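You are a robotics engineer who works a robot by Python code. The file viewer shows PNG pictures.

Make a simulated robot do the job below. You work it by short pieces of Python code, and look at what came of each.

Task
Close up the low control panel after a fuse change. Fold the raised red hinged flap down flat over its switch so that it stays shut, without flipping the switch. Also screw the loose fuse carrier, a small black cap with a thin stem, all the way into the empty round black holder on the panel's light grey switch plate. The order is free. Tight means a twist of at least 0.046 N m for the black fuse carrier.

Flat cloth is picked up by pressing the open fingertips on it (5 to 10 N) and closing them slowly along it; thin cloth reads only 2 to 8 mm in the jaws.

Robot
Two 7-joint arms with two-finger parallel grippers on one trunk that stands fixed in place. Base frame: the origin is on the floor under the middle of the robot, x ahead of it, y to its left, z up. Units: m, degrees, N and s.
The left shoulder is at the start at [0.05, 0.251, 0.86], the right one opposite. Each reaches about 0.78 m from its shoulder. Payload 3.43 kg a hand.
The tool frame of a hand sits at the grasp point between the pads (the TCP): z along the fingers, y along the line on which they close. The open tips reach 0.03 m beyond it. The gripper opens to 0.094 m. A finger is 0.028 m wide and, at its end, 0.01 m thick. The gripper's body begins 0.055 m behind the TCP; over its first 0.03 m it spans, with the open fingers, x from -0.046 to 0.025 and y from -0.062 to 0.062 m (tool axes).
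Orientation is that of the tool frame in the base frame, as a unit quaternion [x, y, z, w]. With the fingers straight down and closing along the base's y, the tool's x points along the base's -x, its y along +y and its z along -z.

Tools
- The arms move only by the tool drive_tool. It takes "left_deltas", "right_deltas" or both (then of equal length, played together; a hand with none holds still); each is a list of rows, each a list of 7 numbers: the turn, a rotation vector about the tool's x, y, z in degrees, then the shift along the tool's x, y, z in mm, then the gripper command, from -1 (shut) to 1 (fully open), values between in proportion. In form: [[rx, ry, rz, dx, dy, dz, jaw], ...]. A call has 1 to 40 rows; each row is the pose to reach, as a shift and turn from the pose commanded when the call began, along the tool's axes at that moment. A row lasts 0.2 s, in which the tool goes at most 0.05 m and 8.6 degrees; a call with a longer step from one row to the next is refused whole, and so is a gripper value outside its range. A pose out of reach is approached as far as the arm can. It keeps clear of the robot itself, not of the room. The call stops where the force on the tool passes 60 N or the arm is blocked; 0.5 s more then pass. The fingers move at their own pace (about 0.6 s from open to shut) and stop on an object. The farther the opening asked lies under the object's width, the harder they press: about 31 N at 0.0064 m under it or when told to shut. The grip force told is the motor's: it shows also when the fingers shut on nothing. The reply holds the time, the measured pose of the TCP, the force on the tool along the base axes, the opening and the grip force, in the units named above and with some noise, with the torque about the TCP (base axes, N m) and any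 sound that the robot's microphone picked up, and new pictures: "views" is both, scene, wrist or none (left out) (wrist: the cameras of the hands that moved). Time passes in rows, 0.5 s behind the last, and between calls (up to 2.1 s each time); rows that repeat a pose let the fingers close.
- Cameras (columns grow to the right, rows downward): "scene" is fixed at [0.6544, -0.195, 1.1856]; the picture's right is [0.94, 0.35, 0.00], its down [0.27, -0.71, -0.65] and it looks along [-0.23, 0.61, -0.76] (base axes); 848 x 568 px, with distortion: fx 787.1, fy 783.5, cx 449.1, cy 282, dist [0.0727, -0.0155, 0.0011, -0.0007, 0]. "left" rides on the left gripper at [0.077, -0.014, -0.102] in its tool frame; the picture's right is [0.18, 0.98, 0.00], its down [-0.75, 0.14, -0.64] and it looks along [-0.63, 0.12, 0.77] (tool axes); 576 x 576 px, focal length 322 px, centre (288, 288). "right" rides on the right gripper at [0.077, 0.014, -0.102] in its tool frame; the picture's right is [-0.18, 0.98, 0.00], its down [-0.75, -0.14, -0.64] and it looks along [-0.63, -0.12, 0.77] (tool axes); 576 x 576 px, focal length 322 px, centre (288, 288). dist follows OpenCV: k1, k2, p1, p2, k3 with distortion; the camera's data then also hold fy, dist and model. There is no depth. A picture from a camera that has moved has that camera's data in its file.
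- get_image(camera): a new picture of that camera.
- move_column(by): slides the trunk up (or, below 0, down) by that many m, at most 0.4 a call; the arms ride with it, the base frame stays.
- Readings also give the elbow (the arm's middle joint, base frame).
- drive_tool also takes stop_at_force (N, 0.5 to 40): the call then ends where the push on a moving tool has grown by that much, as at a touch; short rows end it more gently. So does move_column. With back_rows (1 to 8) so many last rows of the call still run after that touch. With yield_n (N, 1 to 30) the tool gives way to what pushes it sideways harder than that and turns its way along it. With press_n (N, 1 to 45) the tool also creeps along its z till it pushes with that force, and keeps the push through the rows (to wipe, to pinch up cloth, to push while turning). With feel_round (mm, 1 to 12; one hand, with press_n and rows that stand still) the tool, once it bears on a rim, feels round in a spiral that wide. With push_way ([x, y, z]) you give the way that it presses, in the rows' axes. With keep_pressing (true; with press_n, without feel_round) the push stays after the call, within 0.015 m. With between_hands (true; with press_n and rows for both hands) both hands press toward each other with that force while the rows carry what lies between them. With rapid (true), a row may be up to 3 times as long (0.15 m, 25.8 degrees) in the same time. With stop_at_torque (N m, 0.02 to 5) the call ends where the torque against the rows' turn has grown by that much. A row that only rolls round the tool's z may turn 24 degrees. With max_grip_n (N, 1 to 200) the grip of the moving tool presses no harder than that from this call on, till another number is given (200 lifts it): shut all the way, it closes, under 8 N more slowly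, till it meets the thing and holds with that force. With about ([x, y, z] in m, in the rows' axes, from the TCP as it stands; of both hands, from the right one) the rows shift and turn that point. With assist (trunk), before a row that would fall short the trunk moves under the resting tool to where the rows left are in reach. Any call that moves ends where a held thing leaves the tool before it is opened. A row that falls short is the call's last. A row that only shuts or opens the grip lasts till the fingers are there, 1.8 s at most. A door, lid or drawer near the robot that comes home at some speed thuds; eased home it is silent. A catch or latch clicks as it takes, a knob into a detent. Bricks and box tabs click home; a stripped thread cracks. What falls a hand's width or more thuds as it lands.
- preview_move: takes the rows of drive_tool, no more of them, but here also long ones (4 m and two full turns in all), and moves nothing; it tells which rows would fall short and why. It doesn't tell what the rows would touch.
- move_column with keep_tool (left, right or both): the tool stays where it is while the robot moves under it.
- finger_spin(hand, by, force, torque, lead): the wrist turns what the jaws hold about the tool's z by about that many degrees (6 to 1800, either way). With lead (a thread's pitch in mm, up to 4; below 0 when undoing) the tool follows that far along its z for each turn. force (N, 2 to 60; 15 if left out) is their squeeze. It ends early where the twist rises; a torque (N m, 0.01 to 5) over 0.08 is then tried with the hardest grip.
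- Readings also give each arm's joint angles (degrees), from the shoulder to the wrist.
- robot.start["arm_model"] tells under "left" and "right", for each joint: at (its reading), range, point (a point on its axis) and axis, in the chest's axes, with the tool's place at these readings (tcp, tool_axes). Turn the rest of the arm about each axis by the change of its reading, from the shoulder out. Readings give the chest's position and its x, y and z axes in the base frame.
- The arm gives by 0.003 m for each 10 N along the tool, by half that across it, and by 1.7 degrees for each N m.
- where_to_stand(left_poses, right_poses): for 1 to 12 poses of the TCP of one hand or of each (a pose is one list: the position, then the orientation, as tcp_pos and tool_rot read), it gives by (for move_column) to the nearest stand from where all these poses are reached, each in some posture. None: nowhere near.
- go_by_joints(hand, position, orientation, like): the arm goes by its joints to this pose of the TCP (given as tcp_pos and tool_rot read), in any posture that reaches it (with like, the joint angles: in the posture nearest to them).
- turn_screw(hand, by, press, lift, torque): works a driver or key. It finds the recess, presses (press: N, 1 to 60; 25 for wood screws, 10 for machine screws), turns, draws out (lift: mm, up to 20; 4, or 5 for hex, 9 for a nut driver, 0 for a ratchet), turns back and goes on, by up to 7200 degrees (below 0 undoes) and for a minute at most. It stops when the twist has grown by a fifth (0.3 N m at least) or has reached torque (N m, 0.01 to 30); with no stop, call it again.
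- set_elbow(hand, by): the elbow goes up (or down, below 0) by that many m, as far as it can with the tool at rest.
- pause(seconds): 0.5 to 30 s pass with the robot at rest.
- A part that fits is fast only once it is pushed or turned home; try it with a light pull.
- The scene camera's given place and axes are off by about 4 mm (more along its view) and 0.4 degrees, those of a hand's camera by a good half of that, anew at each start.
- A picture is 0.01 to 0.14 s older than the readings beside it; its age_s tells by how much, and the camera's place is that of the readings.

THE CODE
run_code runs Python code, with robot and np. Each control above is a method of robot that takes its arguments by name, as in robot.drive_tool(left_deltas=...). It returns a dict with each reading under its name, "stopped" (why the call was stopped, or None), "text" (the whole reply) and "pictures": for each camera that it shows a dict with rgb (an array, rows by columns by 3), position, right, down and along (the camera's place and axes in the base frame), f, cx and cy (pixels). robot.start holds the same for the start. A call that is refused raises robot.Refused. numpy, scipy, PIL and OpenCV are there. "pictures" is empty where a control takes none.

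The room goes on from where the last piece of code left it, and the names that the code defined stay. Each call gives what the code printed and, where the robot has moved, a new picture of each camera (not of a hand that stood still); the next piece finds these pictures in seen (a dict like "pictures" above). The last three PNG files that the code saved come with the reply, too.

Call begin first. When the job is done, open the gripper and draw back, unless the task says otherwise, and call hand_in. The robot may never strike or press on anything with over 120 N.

Request:
begin()

```text
The code runs in /workdir/runs/start0.
t: 0.0
left_tcp_pos: [0.2773, 0.4157, 0.649]
left_tool_rot: [0.0, 1.0, 0.0, 0.001]
left_wrist_force: [0.4, 0.1, 0.4]
left_wrist_torque: [0.01, -0.01, 0.01]
left_grip_width: 0.0942
left_gripper_force: 0.0
left_joint angles: [16.2, 110.3, -32.4, 130.5, 95.9, -66.2, 30.7]
left_elbow: [0.0394, 0.5339, 0.9521]
right_tcp_pos: [0.4294, 0.007, 0.7058]
right_tool_rot: [0.0, 1.0, 0.0, 0.0]
right_wrist_force: [-0.3, -0.3, -0.2]
right_wrist_torque: [-0.02, -0.02, 0.0]
right_grip_width: 0.0942
right_gripper_force: 0.1
right_joint angles: [99.9, 7.3, -95.6, 84.5, -79.8, 86.7, -103.5]
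right_elbow: [0.3425, -0.2712, 0.9088]
trunk travel left (down, up): [-0.075, 0.357]
chest position: [-0.0007, -0.0, 0.8592]
chest axes: [[1.0, 0.0, 0.0], [0.0, 1.0, 0.0], [0.0, 0.0, 1.0]]
at 0 s; pictures: scene, right, left
```

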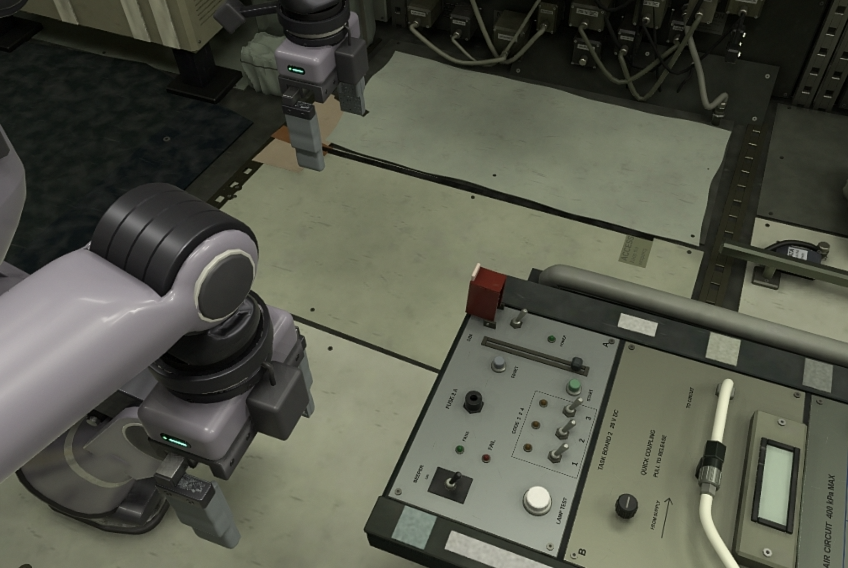

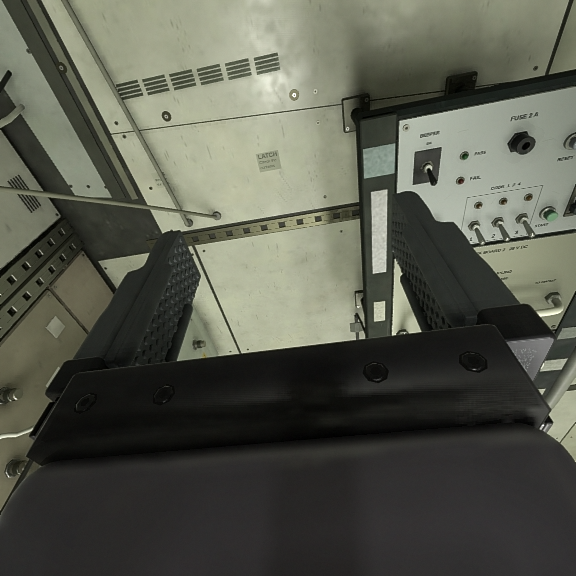

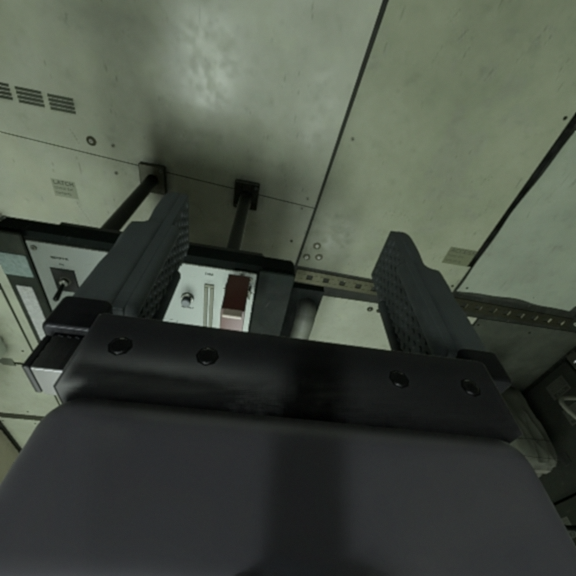

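```python
import numpy as np, cv2
from PIL import Image
print(robot.start.keys())
for k,v in robot.start['pictures'].items():
    print(k,{a:b for a,b in v.items() if a!='rgb'})
print(robot.start['arm_model'])
im=robot.start['pictures']['scene']['rgb']
Image.fromarray(im[240:568,350:750]).resize((1200,984),Image.BICUBIC).save('a.png')
```

```text
dict_keys(['stopped', 'text', 't', 'left_tcp_pos', 'left_tool_rot', 'left_wrist_force', 'left_wrist_torque', 'left_grip_width', 'left_gripper_force', 'left_joint angles', 'left_elbow', 'right_tcp_pos', 'right_tool_rot', 'right_wrist_force', 'right_wrist_torque', 'right_grip_width', 'right_gripper_force', 'right_joint angles', 'right_elbow', 'trunk travel left (down, up)', 'chest position', 'chest axes', 'pictures', 'arm_model'])
scene {'position': array([ 0.6544, -0.195 ,  1.1856]), 'right': array([0.9362, 0.3514, 0.    ]), 'down': array([ 0.2663, -0.7095, -0.6525]), 'along': array([-0.2293,  0.6109, -0.7578]), 'f': 787.1, 'cx': 449.1, 'cy': 282.0, 'fy': 783.5, 'dist': array([ 0.0727, -0.0155,  0.0011, -0.0007,  0.    ]), 'model': 'radial', 'age_s': 0.052}
right {'position': array([0.3544, 0.022 , 0.8075]), 'right': array([ 1.844e-01,  9.828e-01, -8.000e-04]), 'down': array([ 0.7552, -0.1411,  0.6401]), 'along': array([ 0.629 , -0.1187, -0.7682]), 'f': 322.4, 'cx': 288.0, 'cy': 288.0, 'age_s': 0.034}
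left {'position': array([0.1993, 0.4015, 0.7521]), 'right': array([-1.843e-01,  9.829e-01,  6.000e-04]), 'down': array([0.7532, 0.1408, 0.6426]), 'along': array([ 0.6315,  0.1188, -0.7663]), 'f': 322.4, 'cx': 288.0, 'cy': 288.0, 'age_s': 0.049}
{'left': {'at': [16.21, 110.34, -32.39, 130.49, 95.86, -66.16, 30.71], 'range': [[-66.0, 170.0], [-23.0, 147.0], [-147.0, 147.0], [2.0, 144.0], [-164.0, 164.0], [-115.0, 115.0], [-172.0, 172.0]], 'point': [[0.05, 0.1867, 0.0], [0.05, 0.2511, 0.0], [0.0413, 0.3349, 0.0298], [0.0401, 0.5339, 0.0944], [0.1235, 0.5075, 0.059], [0.2775, 0.416, -0.0201], [0.2775, 0.4161, -0.0751]], 'axis': [[0.0, -1.0, 0.0], [0.9602, 0.0, 0.2792], [0.0971, -0.9376, -0.3338], [-0.2933, 0.2936, -0.9098], [-0.7864, 0.4671, 0.4042], [-0.5109, -0.8596, -0.0005], [-0.0003, -0.0005, 1.0]], 'slides': [False, False, False, False, False, False, False], 'tcp': [0.2775, 0.4161, -0.2101], 'tool_axes': [[-1.0, 0.0003, -0.0003], [0.0003, 1.0, 0.0005], [0.0003, 0.0005, -1.0]]}, 'right': {'at': [99.91, 7.29, -95.57, 84.51, -79.77, 86.72, -103.53], 'range': [[-66.0, 170.0], [-23.0, 147.0], [-147.0, 147.0], [2.0, 144.0], [-164.0, 164.0], [-115.0, 115.0], [-172.0, 172.0]], 'point': [[0.05, -0.1867, 0.0], [0.05, -0.2511, 0.0], [0.1372, -0.2625, 0.0152], [0.3436, -0.2692, 0.0493], [0.3844, -0.1841, 0.0476], [0.4302, 0.006, 0.0363], [0.4302, 0.006, -0.0187]], 'axis': [[0.0, -1.0, 0.0], [0.172, 0.0, -0.9851], [0.9771, -0.1269, 0.1706], [-0.1591, 0.0963, 0.9826], [0.2339, 0.9706, -0.0573], [-0.9722, 0.2343, 0.0003], [-0.0003, 0.0, -1.0]], 'slides': [False, False, False, False, False, False, False], 'tcp': [0.4301, 0.006, -0.1537], 'tool_axes': [[-1.0, 0.0004, 0.0003], [0.0004, 1.0, 0.0], [-0.0003, 0.0, -1.0]]}}
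at 0 s; pictures: a.png
```

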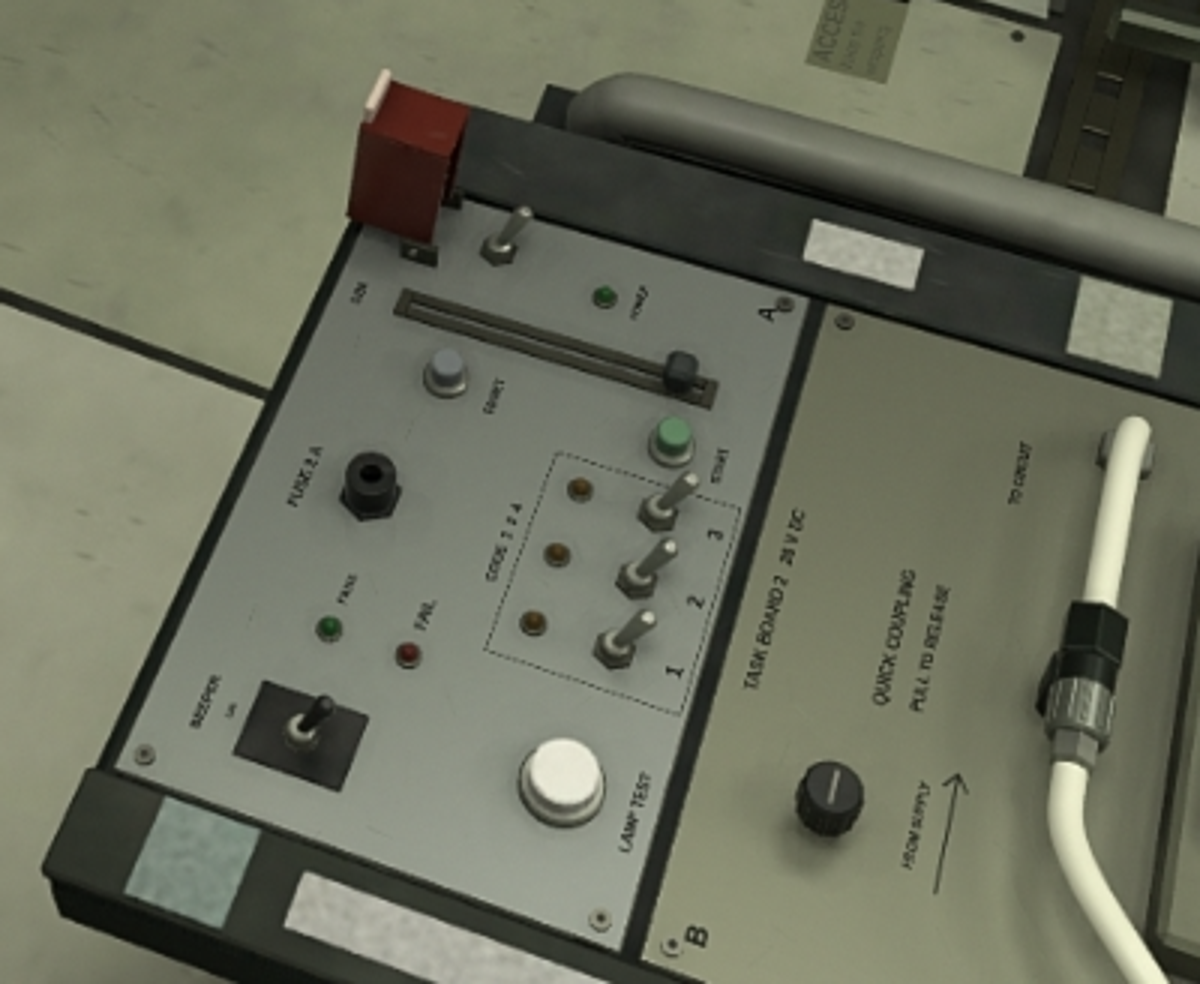

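```python
from scipy.spatial.transform import Rotation as Rot
def ray(cam,u,v):
    f=cam['f']; fy=cam.get('fy',f)
    if 'dist' in cam:
        K=np.array([[f,0,cam['cx']],[0,fy,cam['cy']],[0,0,1]])
        p=cv2.undistortPoints(np.array([[[u,v]]],float),K,np.array(cam['dist']))[0,0]
    else:
        p=np.array([(u-cam['cx'])/f,(v-cam['cy'])/fy])
    d=np.array(cam['along'])+p[0]*np.array(cam['right'])+p[1]*np.array(cam['down'])
    return np.array(cam['position']),d/np.linalg.norm(d)
def proj(cam,P):
    P=np.array(P,float)-cam['position']
    x=P@cam['right'];y=P@cam['down'];z=P@cam['along']
    x/=z;y/=z
    if 'dist' in cam:
        k1,k2,p1,p2,k3=cam['dist'];r2=x*x+y*y
        s=1+k1*r2+k2*r2**2+k3*r2**3
        x,y=x*s+2*p1*x*y+p2*(r2+2*x*x),y*s+p1*(r2+2*y*y)+2*p2*x*y
    return np.array([cam['f']*x+cam['cx'],cam.get('fy',cam['f'])*y+cam['cy']])
def tri(*obs):
    A=np.zeros((3,3));b=np.zeros(3)
    for cam,u,v in obs:
        o,d=ray(cam,u,v);M=np.eye(3)-np.outer(d,d);A+=M;b+=M@o
    P=np.linalg.solve(A,b)
    return P,[np.round(proj(c,P)-[u,v],1) for c,u,v in obs]
def onz(cam,u,v,z):
    o,d=ray(cam,u,v);return o+d*(z-o[2])/d[2]
def crop(cam,box,s,name):
    im=cam['rgb'] if isinstance(cam,dict) else cam
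    x0,y0,x1,y1=box
    Image.fromarray(im[y0:y1,x0:x1]).resize(((x1-x0)*s,(y1-y0)*s),Image.BICUBIC).save(name)
S0=robot.start['pictures']['scene'];R0=robot.start['pictures']['right'];L0=robot.start['pictures']['left']
np.set_printoptions(precision=4,suppress=True)
print('holder',tri((S0,473.5,397.5),(R0,524,145)))
print('pass',tri((S0,459.5,449),(R0,464.5,155.5)))
print('fail',tri((S0,486,458),(R0,460.5,180.5)))
print('screw',tri((S0,398,491.5),(R0,406,127.5)))
print('start',tri((S0,574.5,385),(R0,551,215)))
crop(R0,(376,80,576,280),5,'a.png')
crop(S0,(580,460,680,560),8,'b.png')
crop(S0,(440,250,560,370),8,'c.png')
```

```text
holder (array([0.5108, 0.265 , 0.4242]), [array([-0.3,  1. ]), array([ 1.3, -0. ])])
pass (array([0.5158, 0.2061, 0.4111]), [array([-0.2,  0.5]), array([0.5, 0. ])])
fail (array([0.5465, 0.2058, 0.4115]), [array([-0.2,  0.5]), array([0.5, 0.1])])
screw (array([0.4719, 0.1368, 0.4101]), [array([-0.6,  0.8]), array([0.9, 0.2])])
start (array([0.6129, 0.326 , 0.4193]), [array([-0. ,  0.2]), array([0.3, 0. ])])
at 0 s; pictures: a.png, b.png, c.png
```

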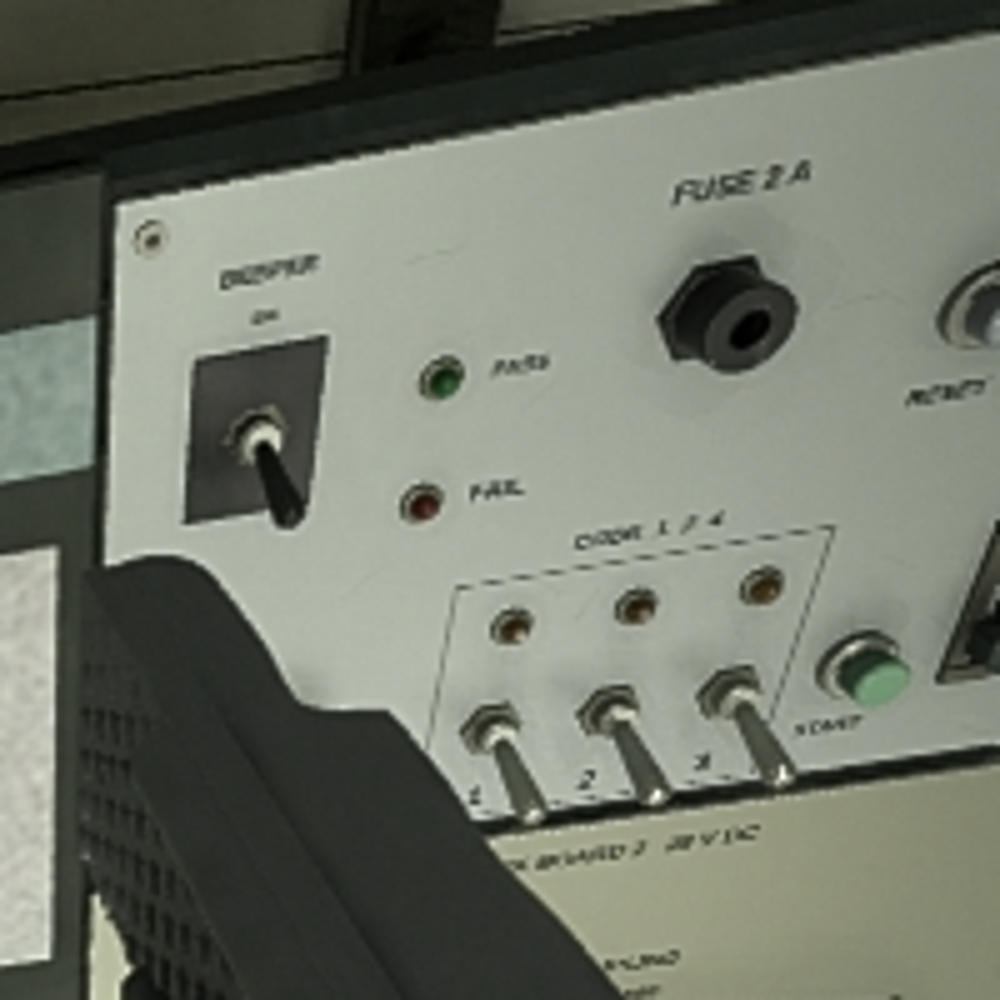

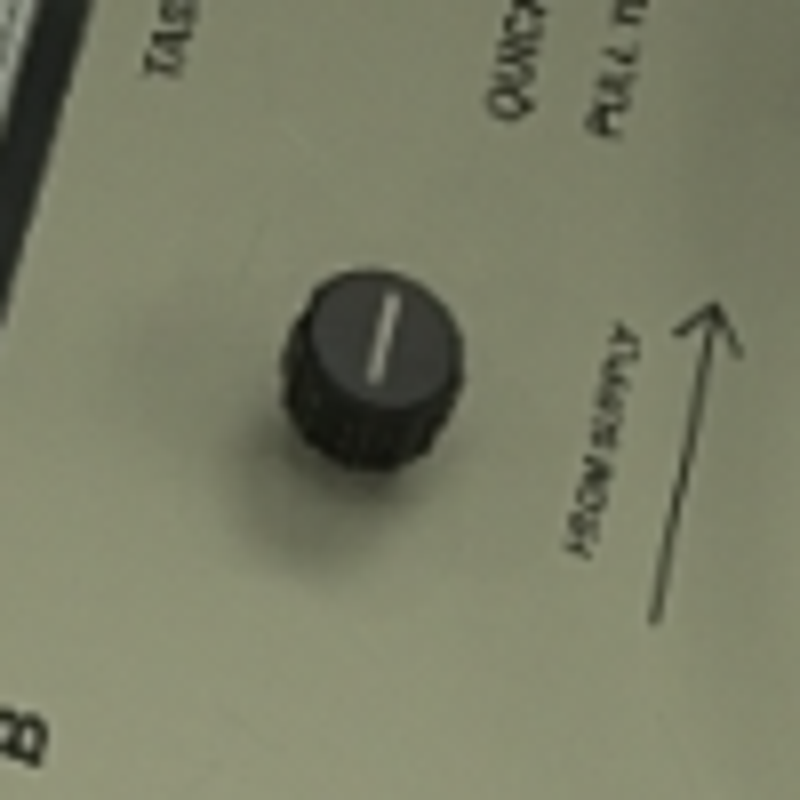

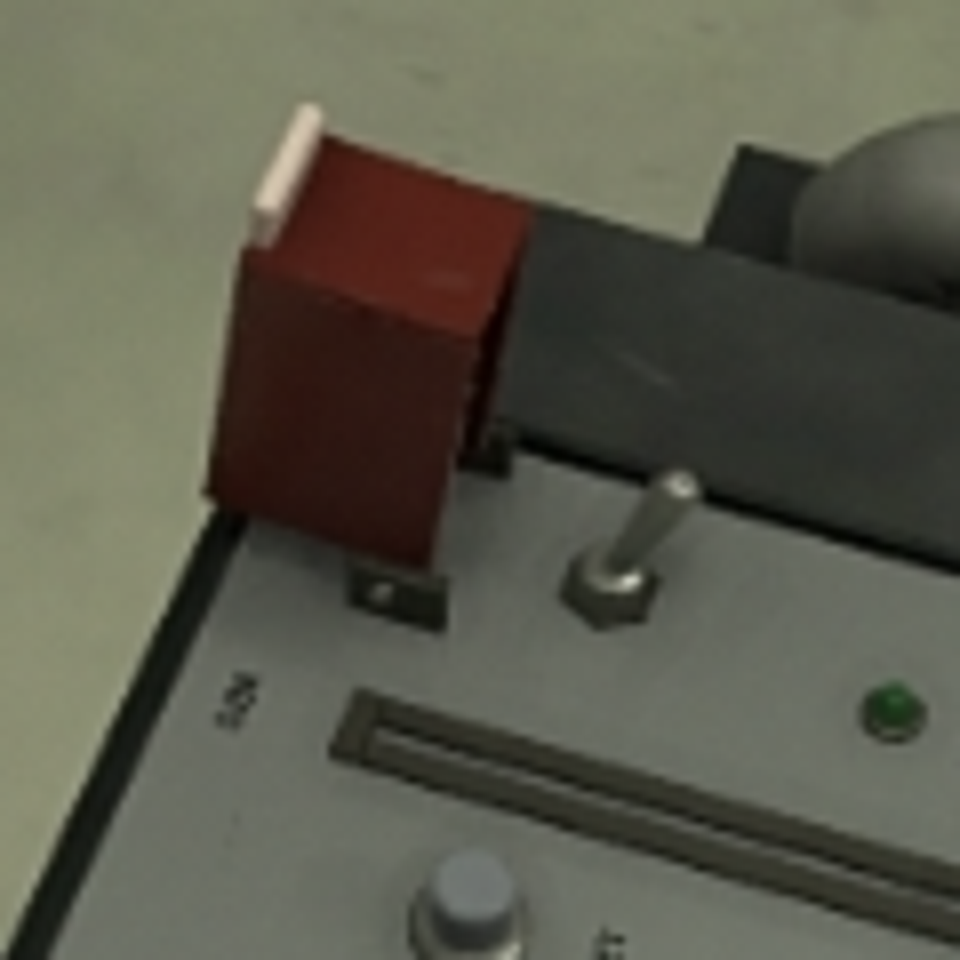

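```python
for z in (0.41,0.42,0.43,0.44,0.45):
    print(z,'carrier top',onz(S0,628,502.5,z))
zp=0.408
for n,(u,v) in dict(cornerA0=(388.5,496),cornerB=(557,555),cornerA=(619.5,339),screwA=(612,341.5),screwB=(550,546),screw0=(398,491.5),toggle=(516.5,324),hingeL=(490,327),hingeL2=(495.5,328.5),hingeR=(503.5,309.5)).items():
    print(n,onz(S0,u,v,zp))
for p in ([0.511,0.265,0.44],[0.68,0.2,0.43],[0.66,0.2,0.43],[0.52,0.41,0.45]):
    for h in('left','right'):
        try:
            r=robot.where_to_stand(**{h+'_poses':[p+[0,1,0,0]]})
            print(p,h,r['text'])
        except Exception as e: print(p,h,e)
crop(L0,(160,230,320,350),6,'a.png')
```

```text
0.41 carrier top [0.7005 0.2114 0.41  ]
0.42 carrier top [0.6999 0.2062 0.42  ]
0.43 carrier top [0.6993 0.2009 0.43  ]
0.44 carrier top [0.6987 0.1957 0.44  ]
0.45 carrier top [0.6981 0.1904 0.45  ]
cornerA0 [0.4642 0.1307 0.408 ]
cornerB [0.6462 0.1326 0.408 ]
cornerA [0.6467 0.4187 0.408 ]
screwA [0.639  0.4117 0.408 ]
screwB [0.6373 0.1389 0.408 ]
screw0 [0.4716 0.1388 0.408 ]
toggle [0.5221 0.3965 0.408 ]
hingeL [0.4927 0.3804 0.408 ]
hingeL2 [0.4998 0.3805 0.408 ]
hingeR [0.4997 0.4129 0.408 ]
[0.511, 0.265, 0.44] left by: 0.0
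[0.511, 0.265, 0.44] right by: None
[0.68, 0.2, 0.43] left by: None
[0.68, 0.2, 0.43] right by: None
[0.66, 0.2, 0.43] left by: None
[0.66, 0.2, 0.43] right by: None
[0.52, 0.41, 0.45] left by: 0.0
[0.52, 0.41, 0.45] right by: None
at 0 s; pictures: scene, a.png
```

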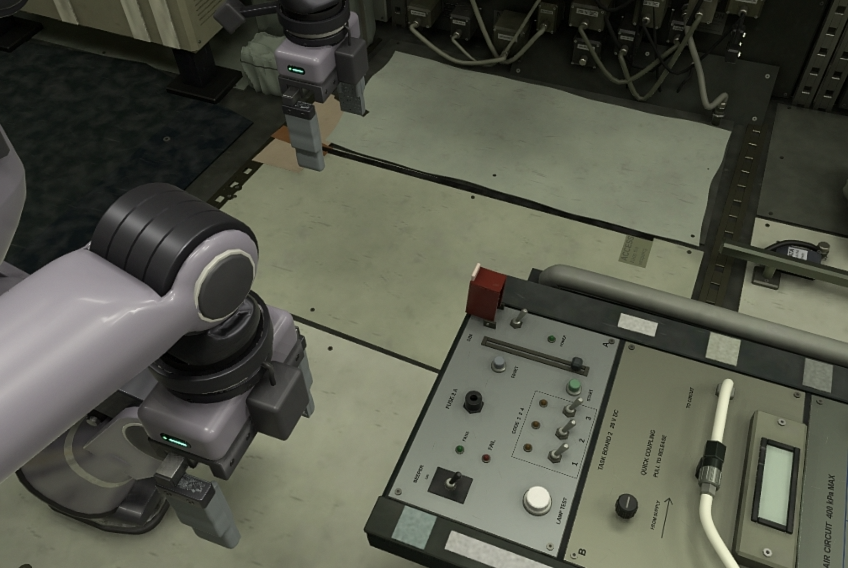

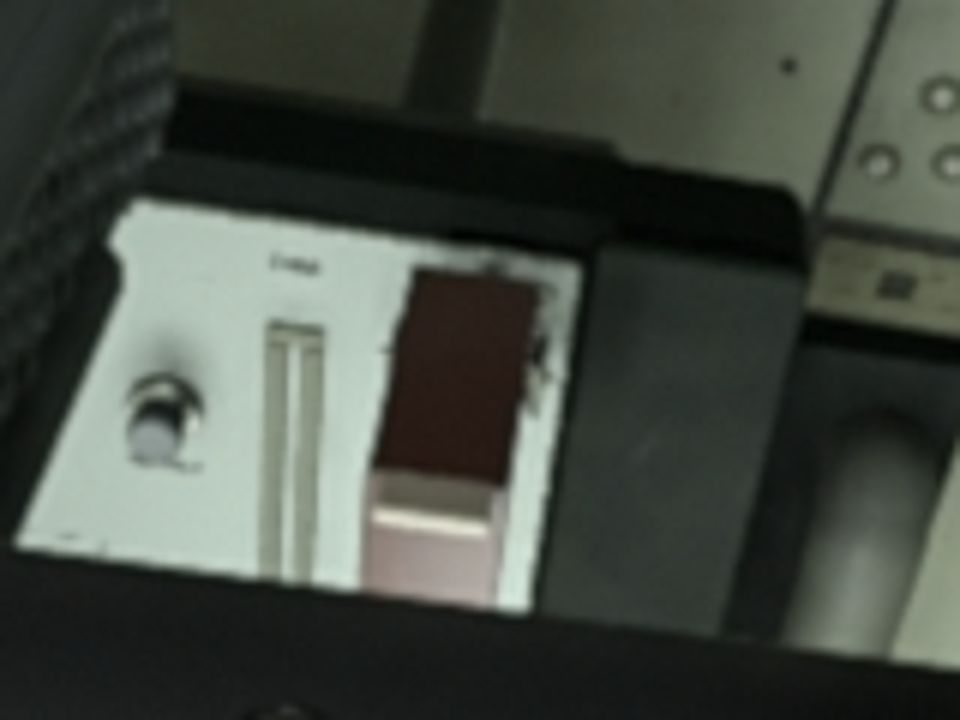

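```python
state=dict(robot.start)
def upd(r):
    for k,v in r.items():
        if k!='pictures': state[k]=v
    return r
def pose(h):
    return np.array(state[h+'_tcp_pos'],float),Rot.from_quat(state[h+'_tool_rot'])
RD=Rot.from_quat([0,1,0,0])
def ori(tilt=0,yaw=0,roll=0):
    # tilt: fingers lean to +x (before yaw); yaw about base z; roll about tool z
    return Rot.from_euler('z',yaw,degrees=True)*Rot.from_euler('y',-tilt,degrees=True)*RD*Rot.from_euler('z',roll,degrees=True)
jaw={'left':1.0,'right':1.0}
def rows_to(h,P,R=None,j=None,step=0.025,astep=6,hold=1,start=None):
    p0,R0_=start if start is not None else pose(h)
    if R is None: R=R0_
    if j is None: j=jaw[h]
    d=R0_.inv().apply(np.array(P)-p0); rv=(R0_.inv()*R).as_rotvec(degrees=True)
    n=int(max(1,np.ceil(np.linalg.norm(d)/step),np.ceil(np.linalg.norm(rv)/astep)))
    rows=[list(rv*(i+1)/n)+list(d*1000*(i+1)/n)+[j] for i in range(n)]
    rows+= [rows[-1]]*hold
    return [[float(x) for x in r] for r in rows]
def brief(r,h):
    print(h,'t',r.get('t'),'pos',np.array(r[h+'_tcp_pos']),'z',Rot.from_quat(r[h+'_tool_rot']).apply([0,0,1]),'y',Rot.from_quat(r[h+'_tool_rot']).apply([0,1,0]),'F',r[h+'_wrist_force'],'T',r[h+'_wrist_torque'],'w',r[h+'_grip_width'],'gf',r[h+'_gripper_force'],'stop',r['stopped'])
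    print('   joints',r.get(h+'_joint angles'),'elbow',r.get(h+'_elbow'),'chest',r.get('chest position'))
def move(h,P,R=None,j=None,step=0.025,astep=6,hold=1,views='none',**kw):
    rows=rows_to(h,P,R,j,step,astep,hold)
    if j is not None: jaw[h]=j
    r=upd(robot.drive_tool(**{h+'_deltas':rows},views=views,**kw))
    brief(r,h); return r
def prev(h,P,R=None):
    r=robot.preview_move(**{h+'_deltas':rows_to(h,P,R,hold=0)}); print(r['text']); return r
for t in (10,20,25,30,35,40,45,50,60):
    q=list(ori(t).as_quat())
    print(t,robot.where_to_stand(left_poses=[[0.70,0.2,0.44]+q])['text'], robot.where_to_stand(left_poses=[[0.511,0.265,0.44]+q])['text'])
prev('left',[0.55,0.22,0.56],ori(15))
```

```text
10 by: None by: 0.0
20 by: None by: 0.0
25 by: None by: 0.0
30 by: None by: 0.0
35 by: None by: 0.0
40 by: None by: 0.0
45 by: None by: 0.0
50 by: None by: 0.0
60 by: None by: 0.0
every row is in reach
at 0 s; pictures: scene
```

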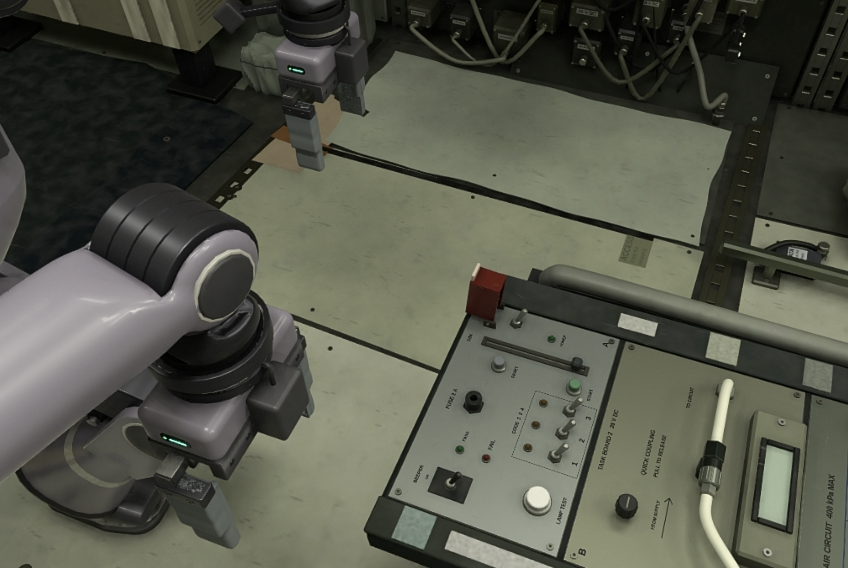

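```python
r=move('left',[0.53,0.23,0.58],ori(15),views='both')
L1=r['pictures']['left']
```

```text
left t 3.2 pos [0.5315 0.2297 0.5802] z [ 0.2519  0.004  -0.9677] y [-0.0005  1.      0.004 ] F [-0.3, 0.2, 0.1] T [0.0, 0.0, 0.0] w 0.0942 gf 0.0 stop None
   joints [47.2, 30.2, -43.2, 89.6, 42.7, -95.7, 36.2] elbow [0.2532, 0.3899, 0.6907] chest [-0.0007, -0.0, 0.8592]
at 3 s; pictures: scene, left
```

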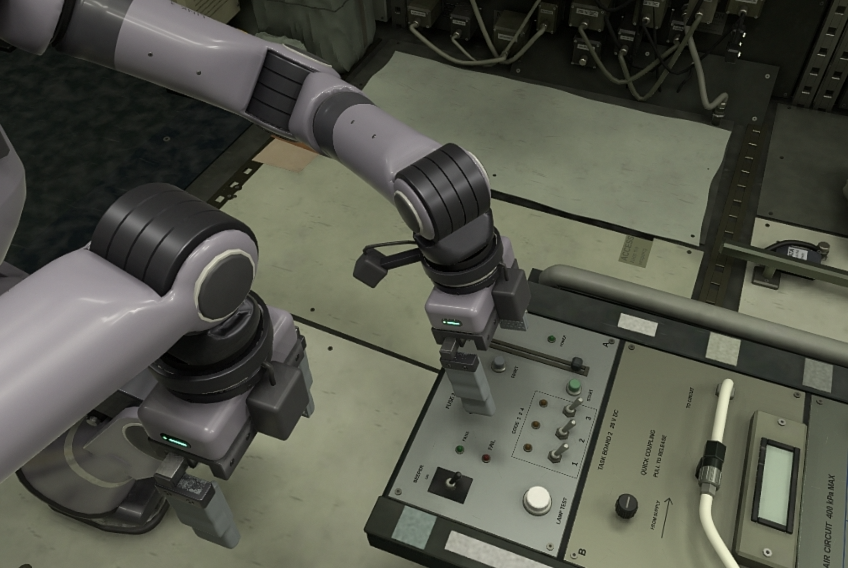

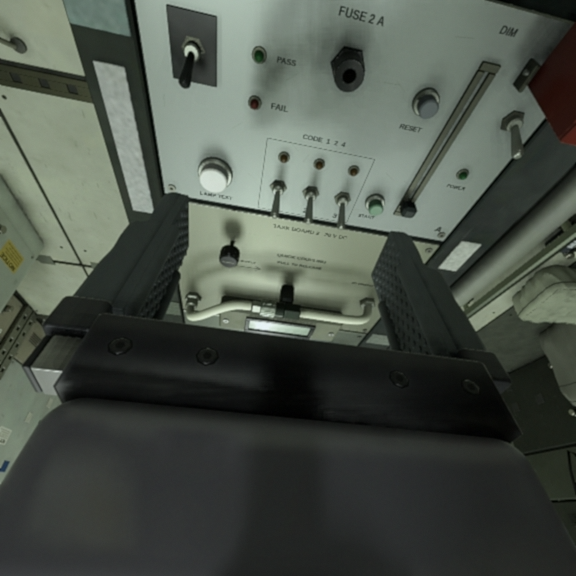

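```python
crop(L1,(195,220,275,290),12,'a.png')
print(tri((S0,628,502.5),(L1,228.5,260)))
print('holder',tri((S0,473.5,397.5),(R0,526,145),(L1,349,76)))
```

```text
(array([0.6978, 0.1929, 0.4419]), [array([-1.2,  1.3]), array([1.2, 1.2])])
holder (array([0.5107, 0.262 , 0.4295]), [array([-1.1,  0.6]), array([-0.8,  1.8]), array([ 2.7, -0.7])])
at 3 s; pictures: a.png
```

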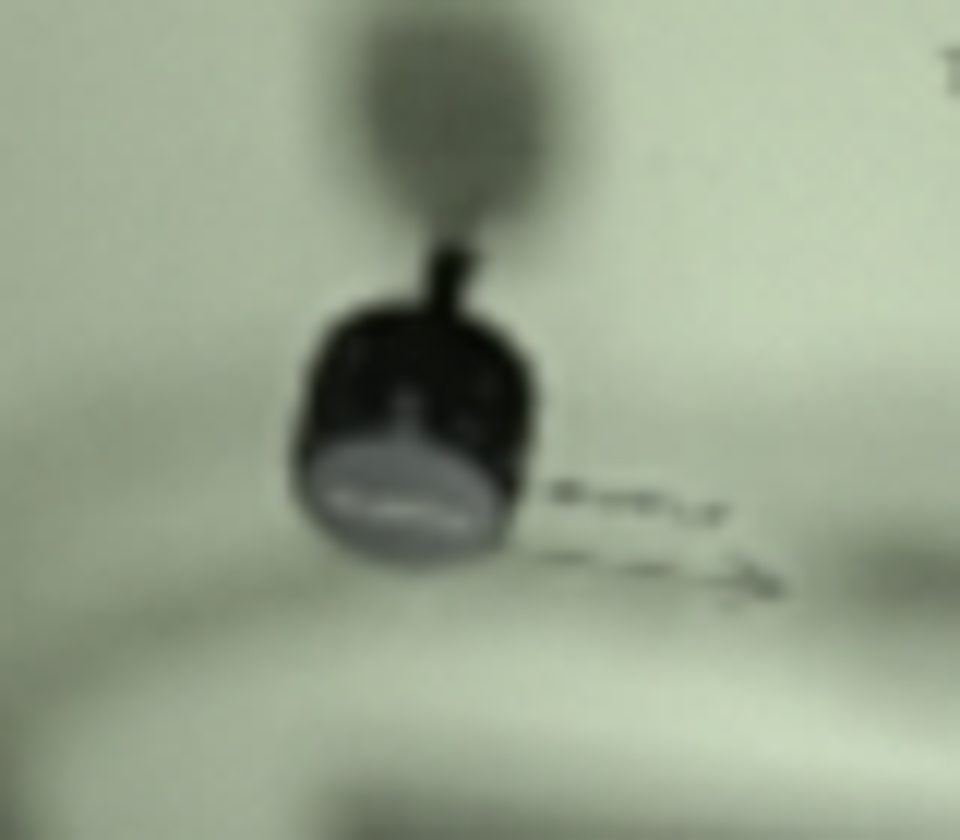

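```python
r=upd(robot.move_column(by=-0.074,keep_tool='both')); print(r['text'])
for t in (20,25,30,35,40):
    R=ori(t); P=np.array([0.698,0.193,0.435])-R.apply([0,0,0.02])
    print(t,P); prev('left',P,R)
```

```text
t: 5.1
left_tcp_pos: [0.5285, 0.2302, 0.5797]
left_tool_rot: [0.0, 0.992, 0.001, 0.129]
left_wrist_force: [0.2, -0.2, 0.4]
left_wrist_torque: [-0.01, 0.0, 0.03]
left_grip_width: 0.0942
left_gripper_force: 0.1
left_joint angles: [53.9, 30.1, -40.6, 92.8, 46.9, -105.0, 37.3]
left_elbow: [0.2718, 0.3891, 0.6433]
right_tcp_pos: [0.4292, 0.0069, 0.7061]
right_tool_rot: [0.0, 1.0, 0.0, 0.0]
right_wrist_force: [-0.3, -0.6, 0.7]
right_wrist_torque: [-0.02, -0.04, 0.01]
right_grip_width: 0.0942
right_gripper_force: 0.1
right_joint angles: [106.3, 6.7, -90.6, 81.0, -74.1, 93.8, -105.2]
right_elbow: [0.3379, -0.2658, 0.8742]
trunk travel left (down, up): [-0.001, 0.431]
chest position: [0.0004, 0.0004, 0.7893]
chest axes: [[1.0, 0.0, 0.0], [0.0, 1.0, 0.0], [0.0, 0.0, 1.0]]
20 [0.6912 0.193  0.4538]
left hand would fall short: row 9 (row 9: the arm is stretched; short by 0.016 m and 0.0 degrees; no clear posture reaches the last pose from here; it does with the tool turned by [0.0, -30.0, 0.0] degrees about the base axes; with assist the robot looks for a place from which the rows are in reach)
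25 [0.6895 0.193  0.4531]
every row is in reach
30 [0.688  0.193  0.4523]
every row is in reach
35 [0.6865 0.193  0.4514]
every row is in reach
40 [0.6851 0.193  0.4503]
every row is in reach
at 5 s; pictures: scene
```

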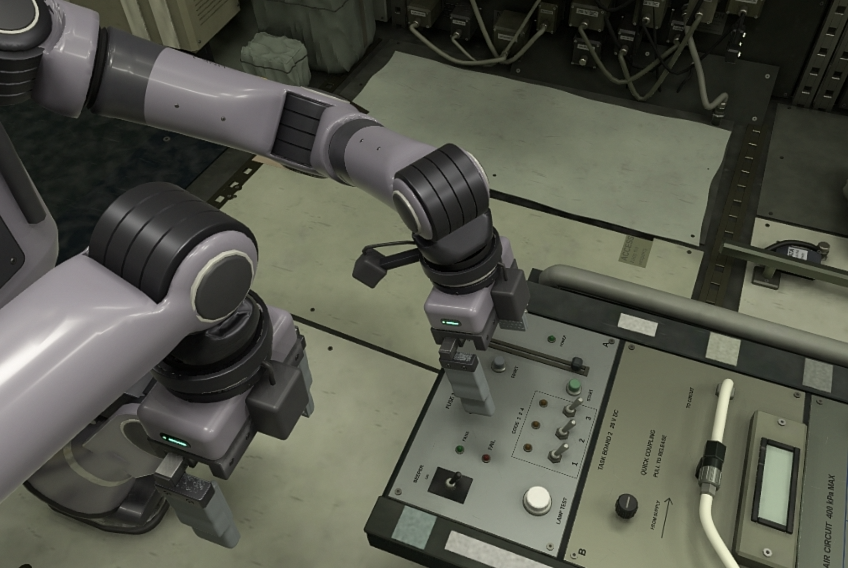

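```python
views=[]
def snap(h,r=None):
    r=upd(robot.get_image(camera=h))
    c=dict(r['pictures'][h]); 
    c['tcp'],c['R']=pose(h)
    return c
r=move('left',[0.511,0.262,0.51],ori(0),hold=2)
r=robot.get_image(camera='left'); print(r.keys()); print(r['text'])
```

```text
left t 6.5 pos [0.513  0.264  0.5103] z [ 0.004 -0.002 -1.   ] y [-0.002  1.    -0.002] F [-0.5, 1.0, -0.5] T [-0.01, -0.02, -0.01] w 0.0942 gf 0.1 stop None
   joints [50.5, 30.5, -41.4, 81.1, 51.5, -105.8, 30.4] elbow [0.2608, 0.3888, 0.6317] chest [0.0004, 0.0004, 0.7892]
dict_keys(['stopped', 'text', 'taken', 'pictures'])
taken
at 7 s; pictures: scene, left
```

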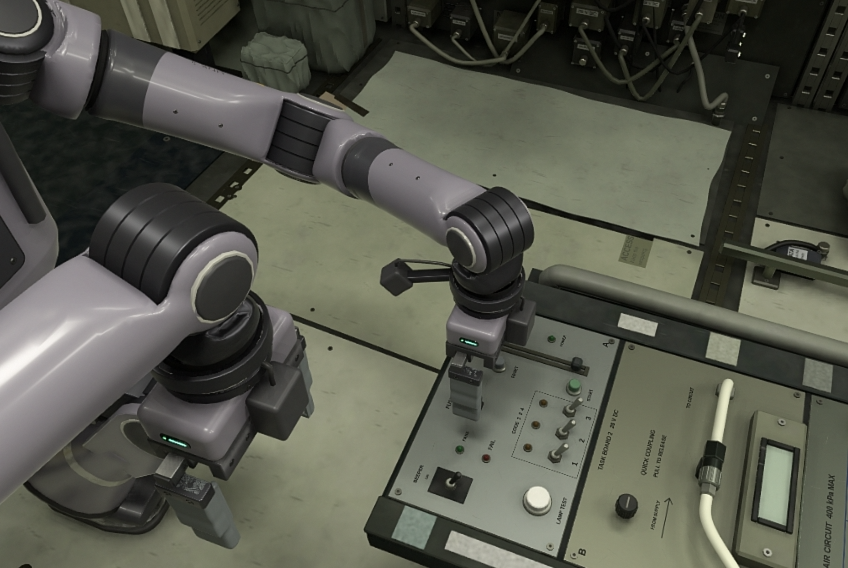

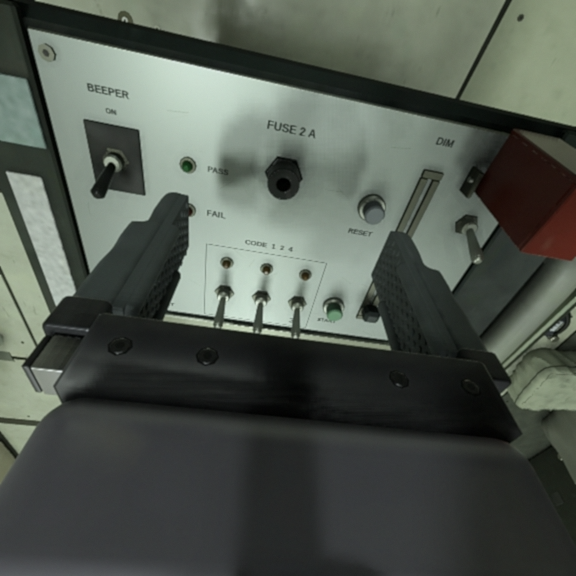

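```python
def still(h,n=3):
    ps=[];qs=[]
    for i in range(n):
        r=upd(robot.pause(seconds=0.5)); ps.append(r[h+'_tcp_pos']); qs.append(r[h+'_tool_rot'])
    ps=np.array(ps); R=Rot.from_quat(qs).mean()
    state[h+'_tcp_pos']=list(ps.mean(0)); state[h+'_tool_rot']=list(R.as_quat())
    return ps,R
def snap(h,n=3):
    ps,R=still(h,n)
    c=dict(robot.get_image(camera=h)['pictures'][h]); c['tcp']=ps.mean(0); c['R']=R
    return c
ps,R=still('left',5); print(ps)
views=[snap('left')]
for roll in (-60,-120,60,120):
    p=prev('left',[0.511,0.262,0.51],ori(0,0,roll))
```

```text
[[0.5131 0.264  0.5104]
 [0.5131 0.2639 0.5104]
 [0.5132 0.2639 0.5104]
 [0.5131 0.2639 0.5104]
 [0.5131 0.2639 0.5104]]
every row is in reach
every row is in reach
every row is in reach
every row is in reach
at 11 s; pictures: scene
```

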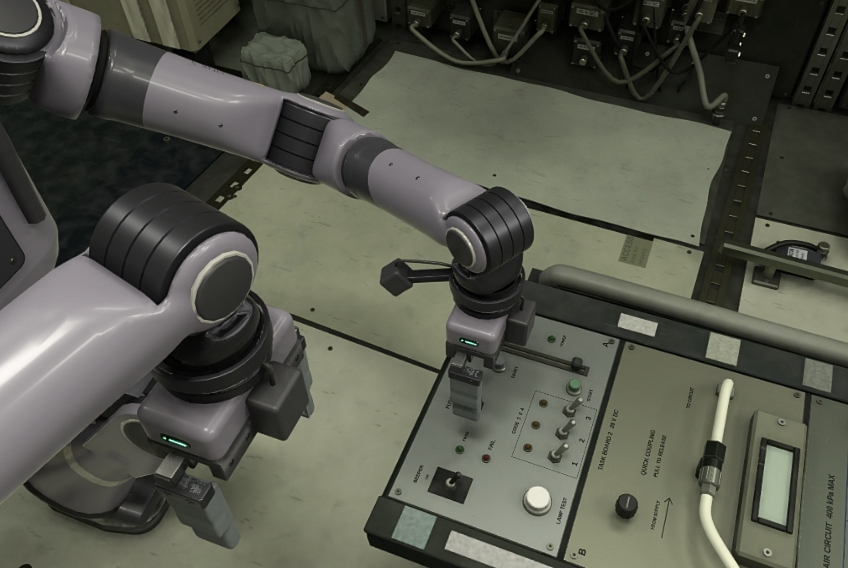

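```python
for roll in (70,140,0,-70,-130):
    if roll==0:
        move('left',[0.511,0.262,0.51],ori(0,0,roll),astep=8); continue
    move('left',[0.511,0.262,0.51],ori(0,0,roll),astep=8,hold=2)
    views.append(snap('left',1))
move('left',[0.511,0.262,0.51],ori(0,0,0),astep=8,hold=2)
views.append(snap('left',1))
W=np.vstack([np.hstack([v['rgb'][:380] for v in views[:3]]),np.hstack([v['rgb'][:380] for v in views[3:6]])])
Image.fromarray(W).save('a.png')
for v in views:
    Ri=v['R'].inv()
    print(v['tcp'],Ri.apply(v['position']-v['tcp']),Ri.apply(v['right']),Ri.apply(v['down']),Ri.apply(v['along']))
```

```text
left t 12.8 pos [0.511  0.2607 0.5084] z [-0.0039 -0.0021 -1.    ] y [ 0.9409  0.3386 -0.0044] F [0.3, -0.5, -0.1] T [-0.02, -0.06, 0.0] w 0.0942 gf 0.1 stop None
   joints [55.3, 34.4, -51.1, 81.5, 59.3, -101.2, -36.0] elbow [0.2647, 0.4064, 0.654] chest [0.0004, 0.0004, 0.7892]
left t 15.7 pos [0.5117 0.2621 0.5111] z [-0.0032  0.0031 -1.    ] y [ 0.6411 -0.7674 -0.0044] F [0.4, -0.7, 0.0] T [0.02, -0.02, -0.02] w 0.0942 gf 0.0 stop None
   joints [60.0, 37.1, -59.0, 81.6, 64.8, -97.6, -103.7] elbow [0.2711, 0.4181, 0.6716] chest [0.0004, 0.0004, 0.7892]
left t 20.2 pos [0.5099 0.2633 0.5101] z [ 0.002 -0.004 -1.   ] y [ 0.     1.    -0.004] F [-0.2, -0.2, 0.1] T [0.01, -0.01, 0.01] w 0.0942 gf 0.1 stop None
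   joints [50.2, 30.8, -41.0, 82.3, 51.7, -106.6, 30.8] elbow [0.2611, 0.3951, 0.6307] chest [0.0007, -0.0005, 0.7855]
left t 22.4 pos [0.5108 0.2611 0.5097] z [ 0.0033  0.0023 -1.    ] y [-0.9415  0.337  -0.0023] F [0.1, -0.1, 0.0] T [0.0, -0.02, -0.01] w 0.0942 gf 0.0 stop None
   joints [50.4, 30.2, -41.2, 81.8, 51.2, -106.7, 101.1] elbow [0.2641, 0.3871, 0.6273] chest [-0.0012, 0.0005, 0.7861]
left t 25.0 pos [0.5112 0.2612 0.5105] z [-0.0008 -0.0018 -1.    ] y [-0.7667 -0.6421  0.0018] F [-0.7, 0.1, -0.3] T [0.01, -0.03, 0.03] w 0.0942 gf 0.0 stop None
   joints [47.9, 27.5, -35.3, 81.6, 46.5, -109.6, 157.9] elbow [0.2611, 0.3775, 0.6164] chest [0.0001, 0.0, 0.7849]
left t 29.4 pos [0.511  0.2617 0.5102] z [ 0.    -0.006 -1.   ] y [-0.002  1.    -0.006] F [-0.4, 0.4, -0.2] T [0.0, -0.01, -0.01] w 0.0942 gf 0.2 stop None
   joints [56.7, 35.6, -53.2, 81.7, 61.2, -100.1, 34.9] elbow [0.2662, 0.4091, 0.6569] chest [0.0, 0.0015, 0.7857]
[0.5131 0.2639 0.5104] [ 0.0778 -0.0153 -0.1037] [ 0.1851  0.9827 -0.0002] [-0.7534  0.1418 -0.6421] [-0.631   0.1191  0.7666]
[0.5111 0.2607 0.5086] [ 0.0778 -0.0158 -0.1039] [0.1834 0.983  0.0005] [-0.7516  0.1405 -0.6446] [-0.6338  0.1179  0.7646]
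[0.5117 0.2622 0.511 ] [ 0.0752 -0.0158 -0.1022] [0.1844 0.9829 0.0023] [-0.7531  0.1428 -0.6423] [-0.6316  0.1166  0.7665]
[0.5107 0.2612 0.5097] [ 0.0776 -0.0148 -0.1035] [ 0.1824  0.9832 -0.0008] [-0.7537  0.1393 -0.6423] [-0.6314  0.1177  0.7664]
[0.5114 0.2611 0.5106] [ 0.0748 -0.0149 -0.1021] [ 0.1877  0.9822 -0.0029] [-0.7545  0.1423 -0.6406] [-0.6289  0.1224  0.7678]
[0.5112 0.262  0.5097] [ 0.0778 -0.0151 -0.1021] [0.1851 0.9828 0.0008] [-0.7533  0.1424 -0.6422] [-0.6311  0.1183  0.7666]
at 30 s; pictures: scene, a.png
```

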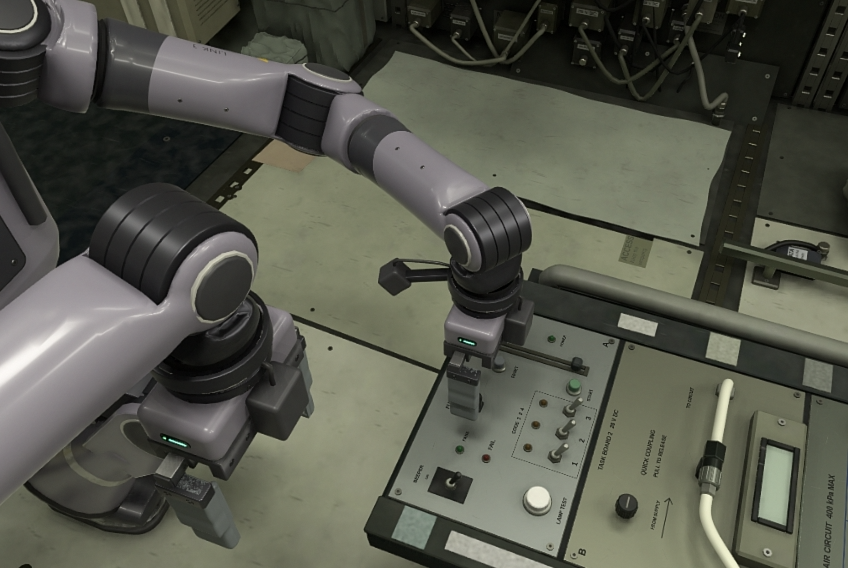

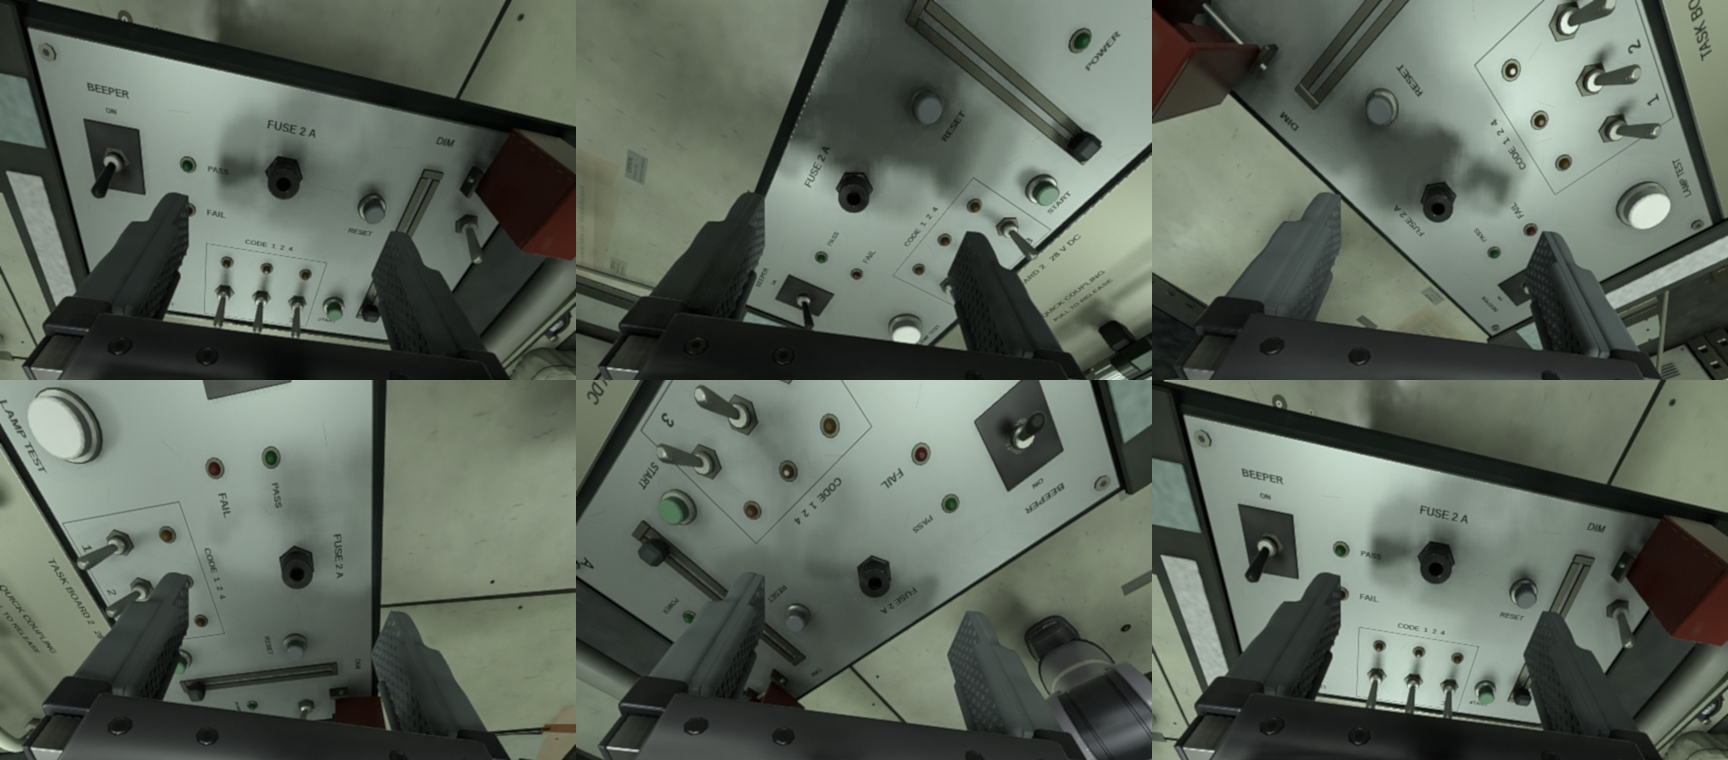

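```python
guess=[(283,184),(277,196),(286,205),(297,193),(299,202),(284,189)]
tiles=[]
for v,(u,w) in zip(views,guess):
    t=v['rgb'][w-25:w+25,u-25:u+25].astype(float)
    t=np.clip(t*2.5,0,255).astype(np.uint8)
    t=cv2.resize(t,(500,500),interpolation=cv2.INTER_CUBIC)
    tiles.append(t)
Image.fromarray(np.vstack([np.hstack(tiles[:3]),np.hstack(tiles[3:])])).save('a.png')
```

```text
at 30 s; pictures: a.png
```

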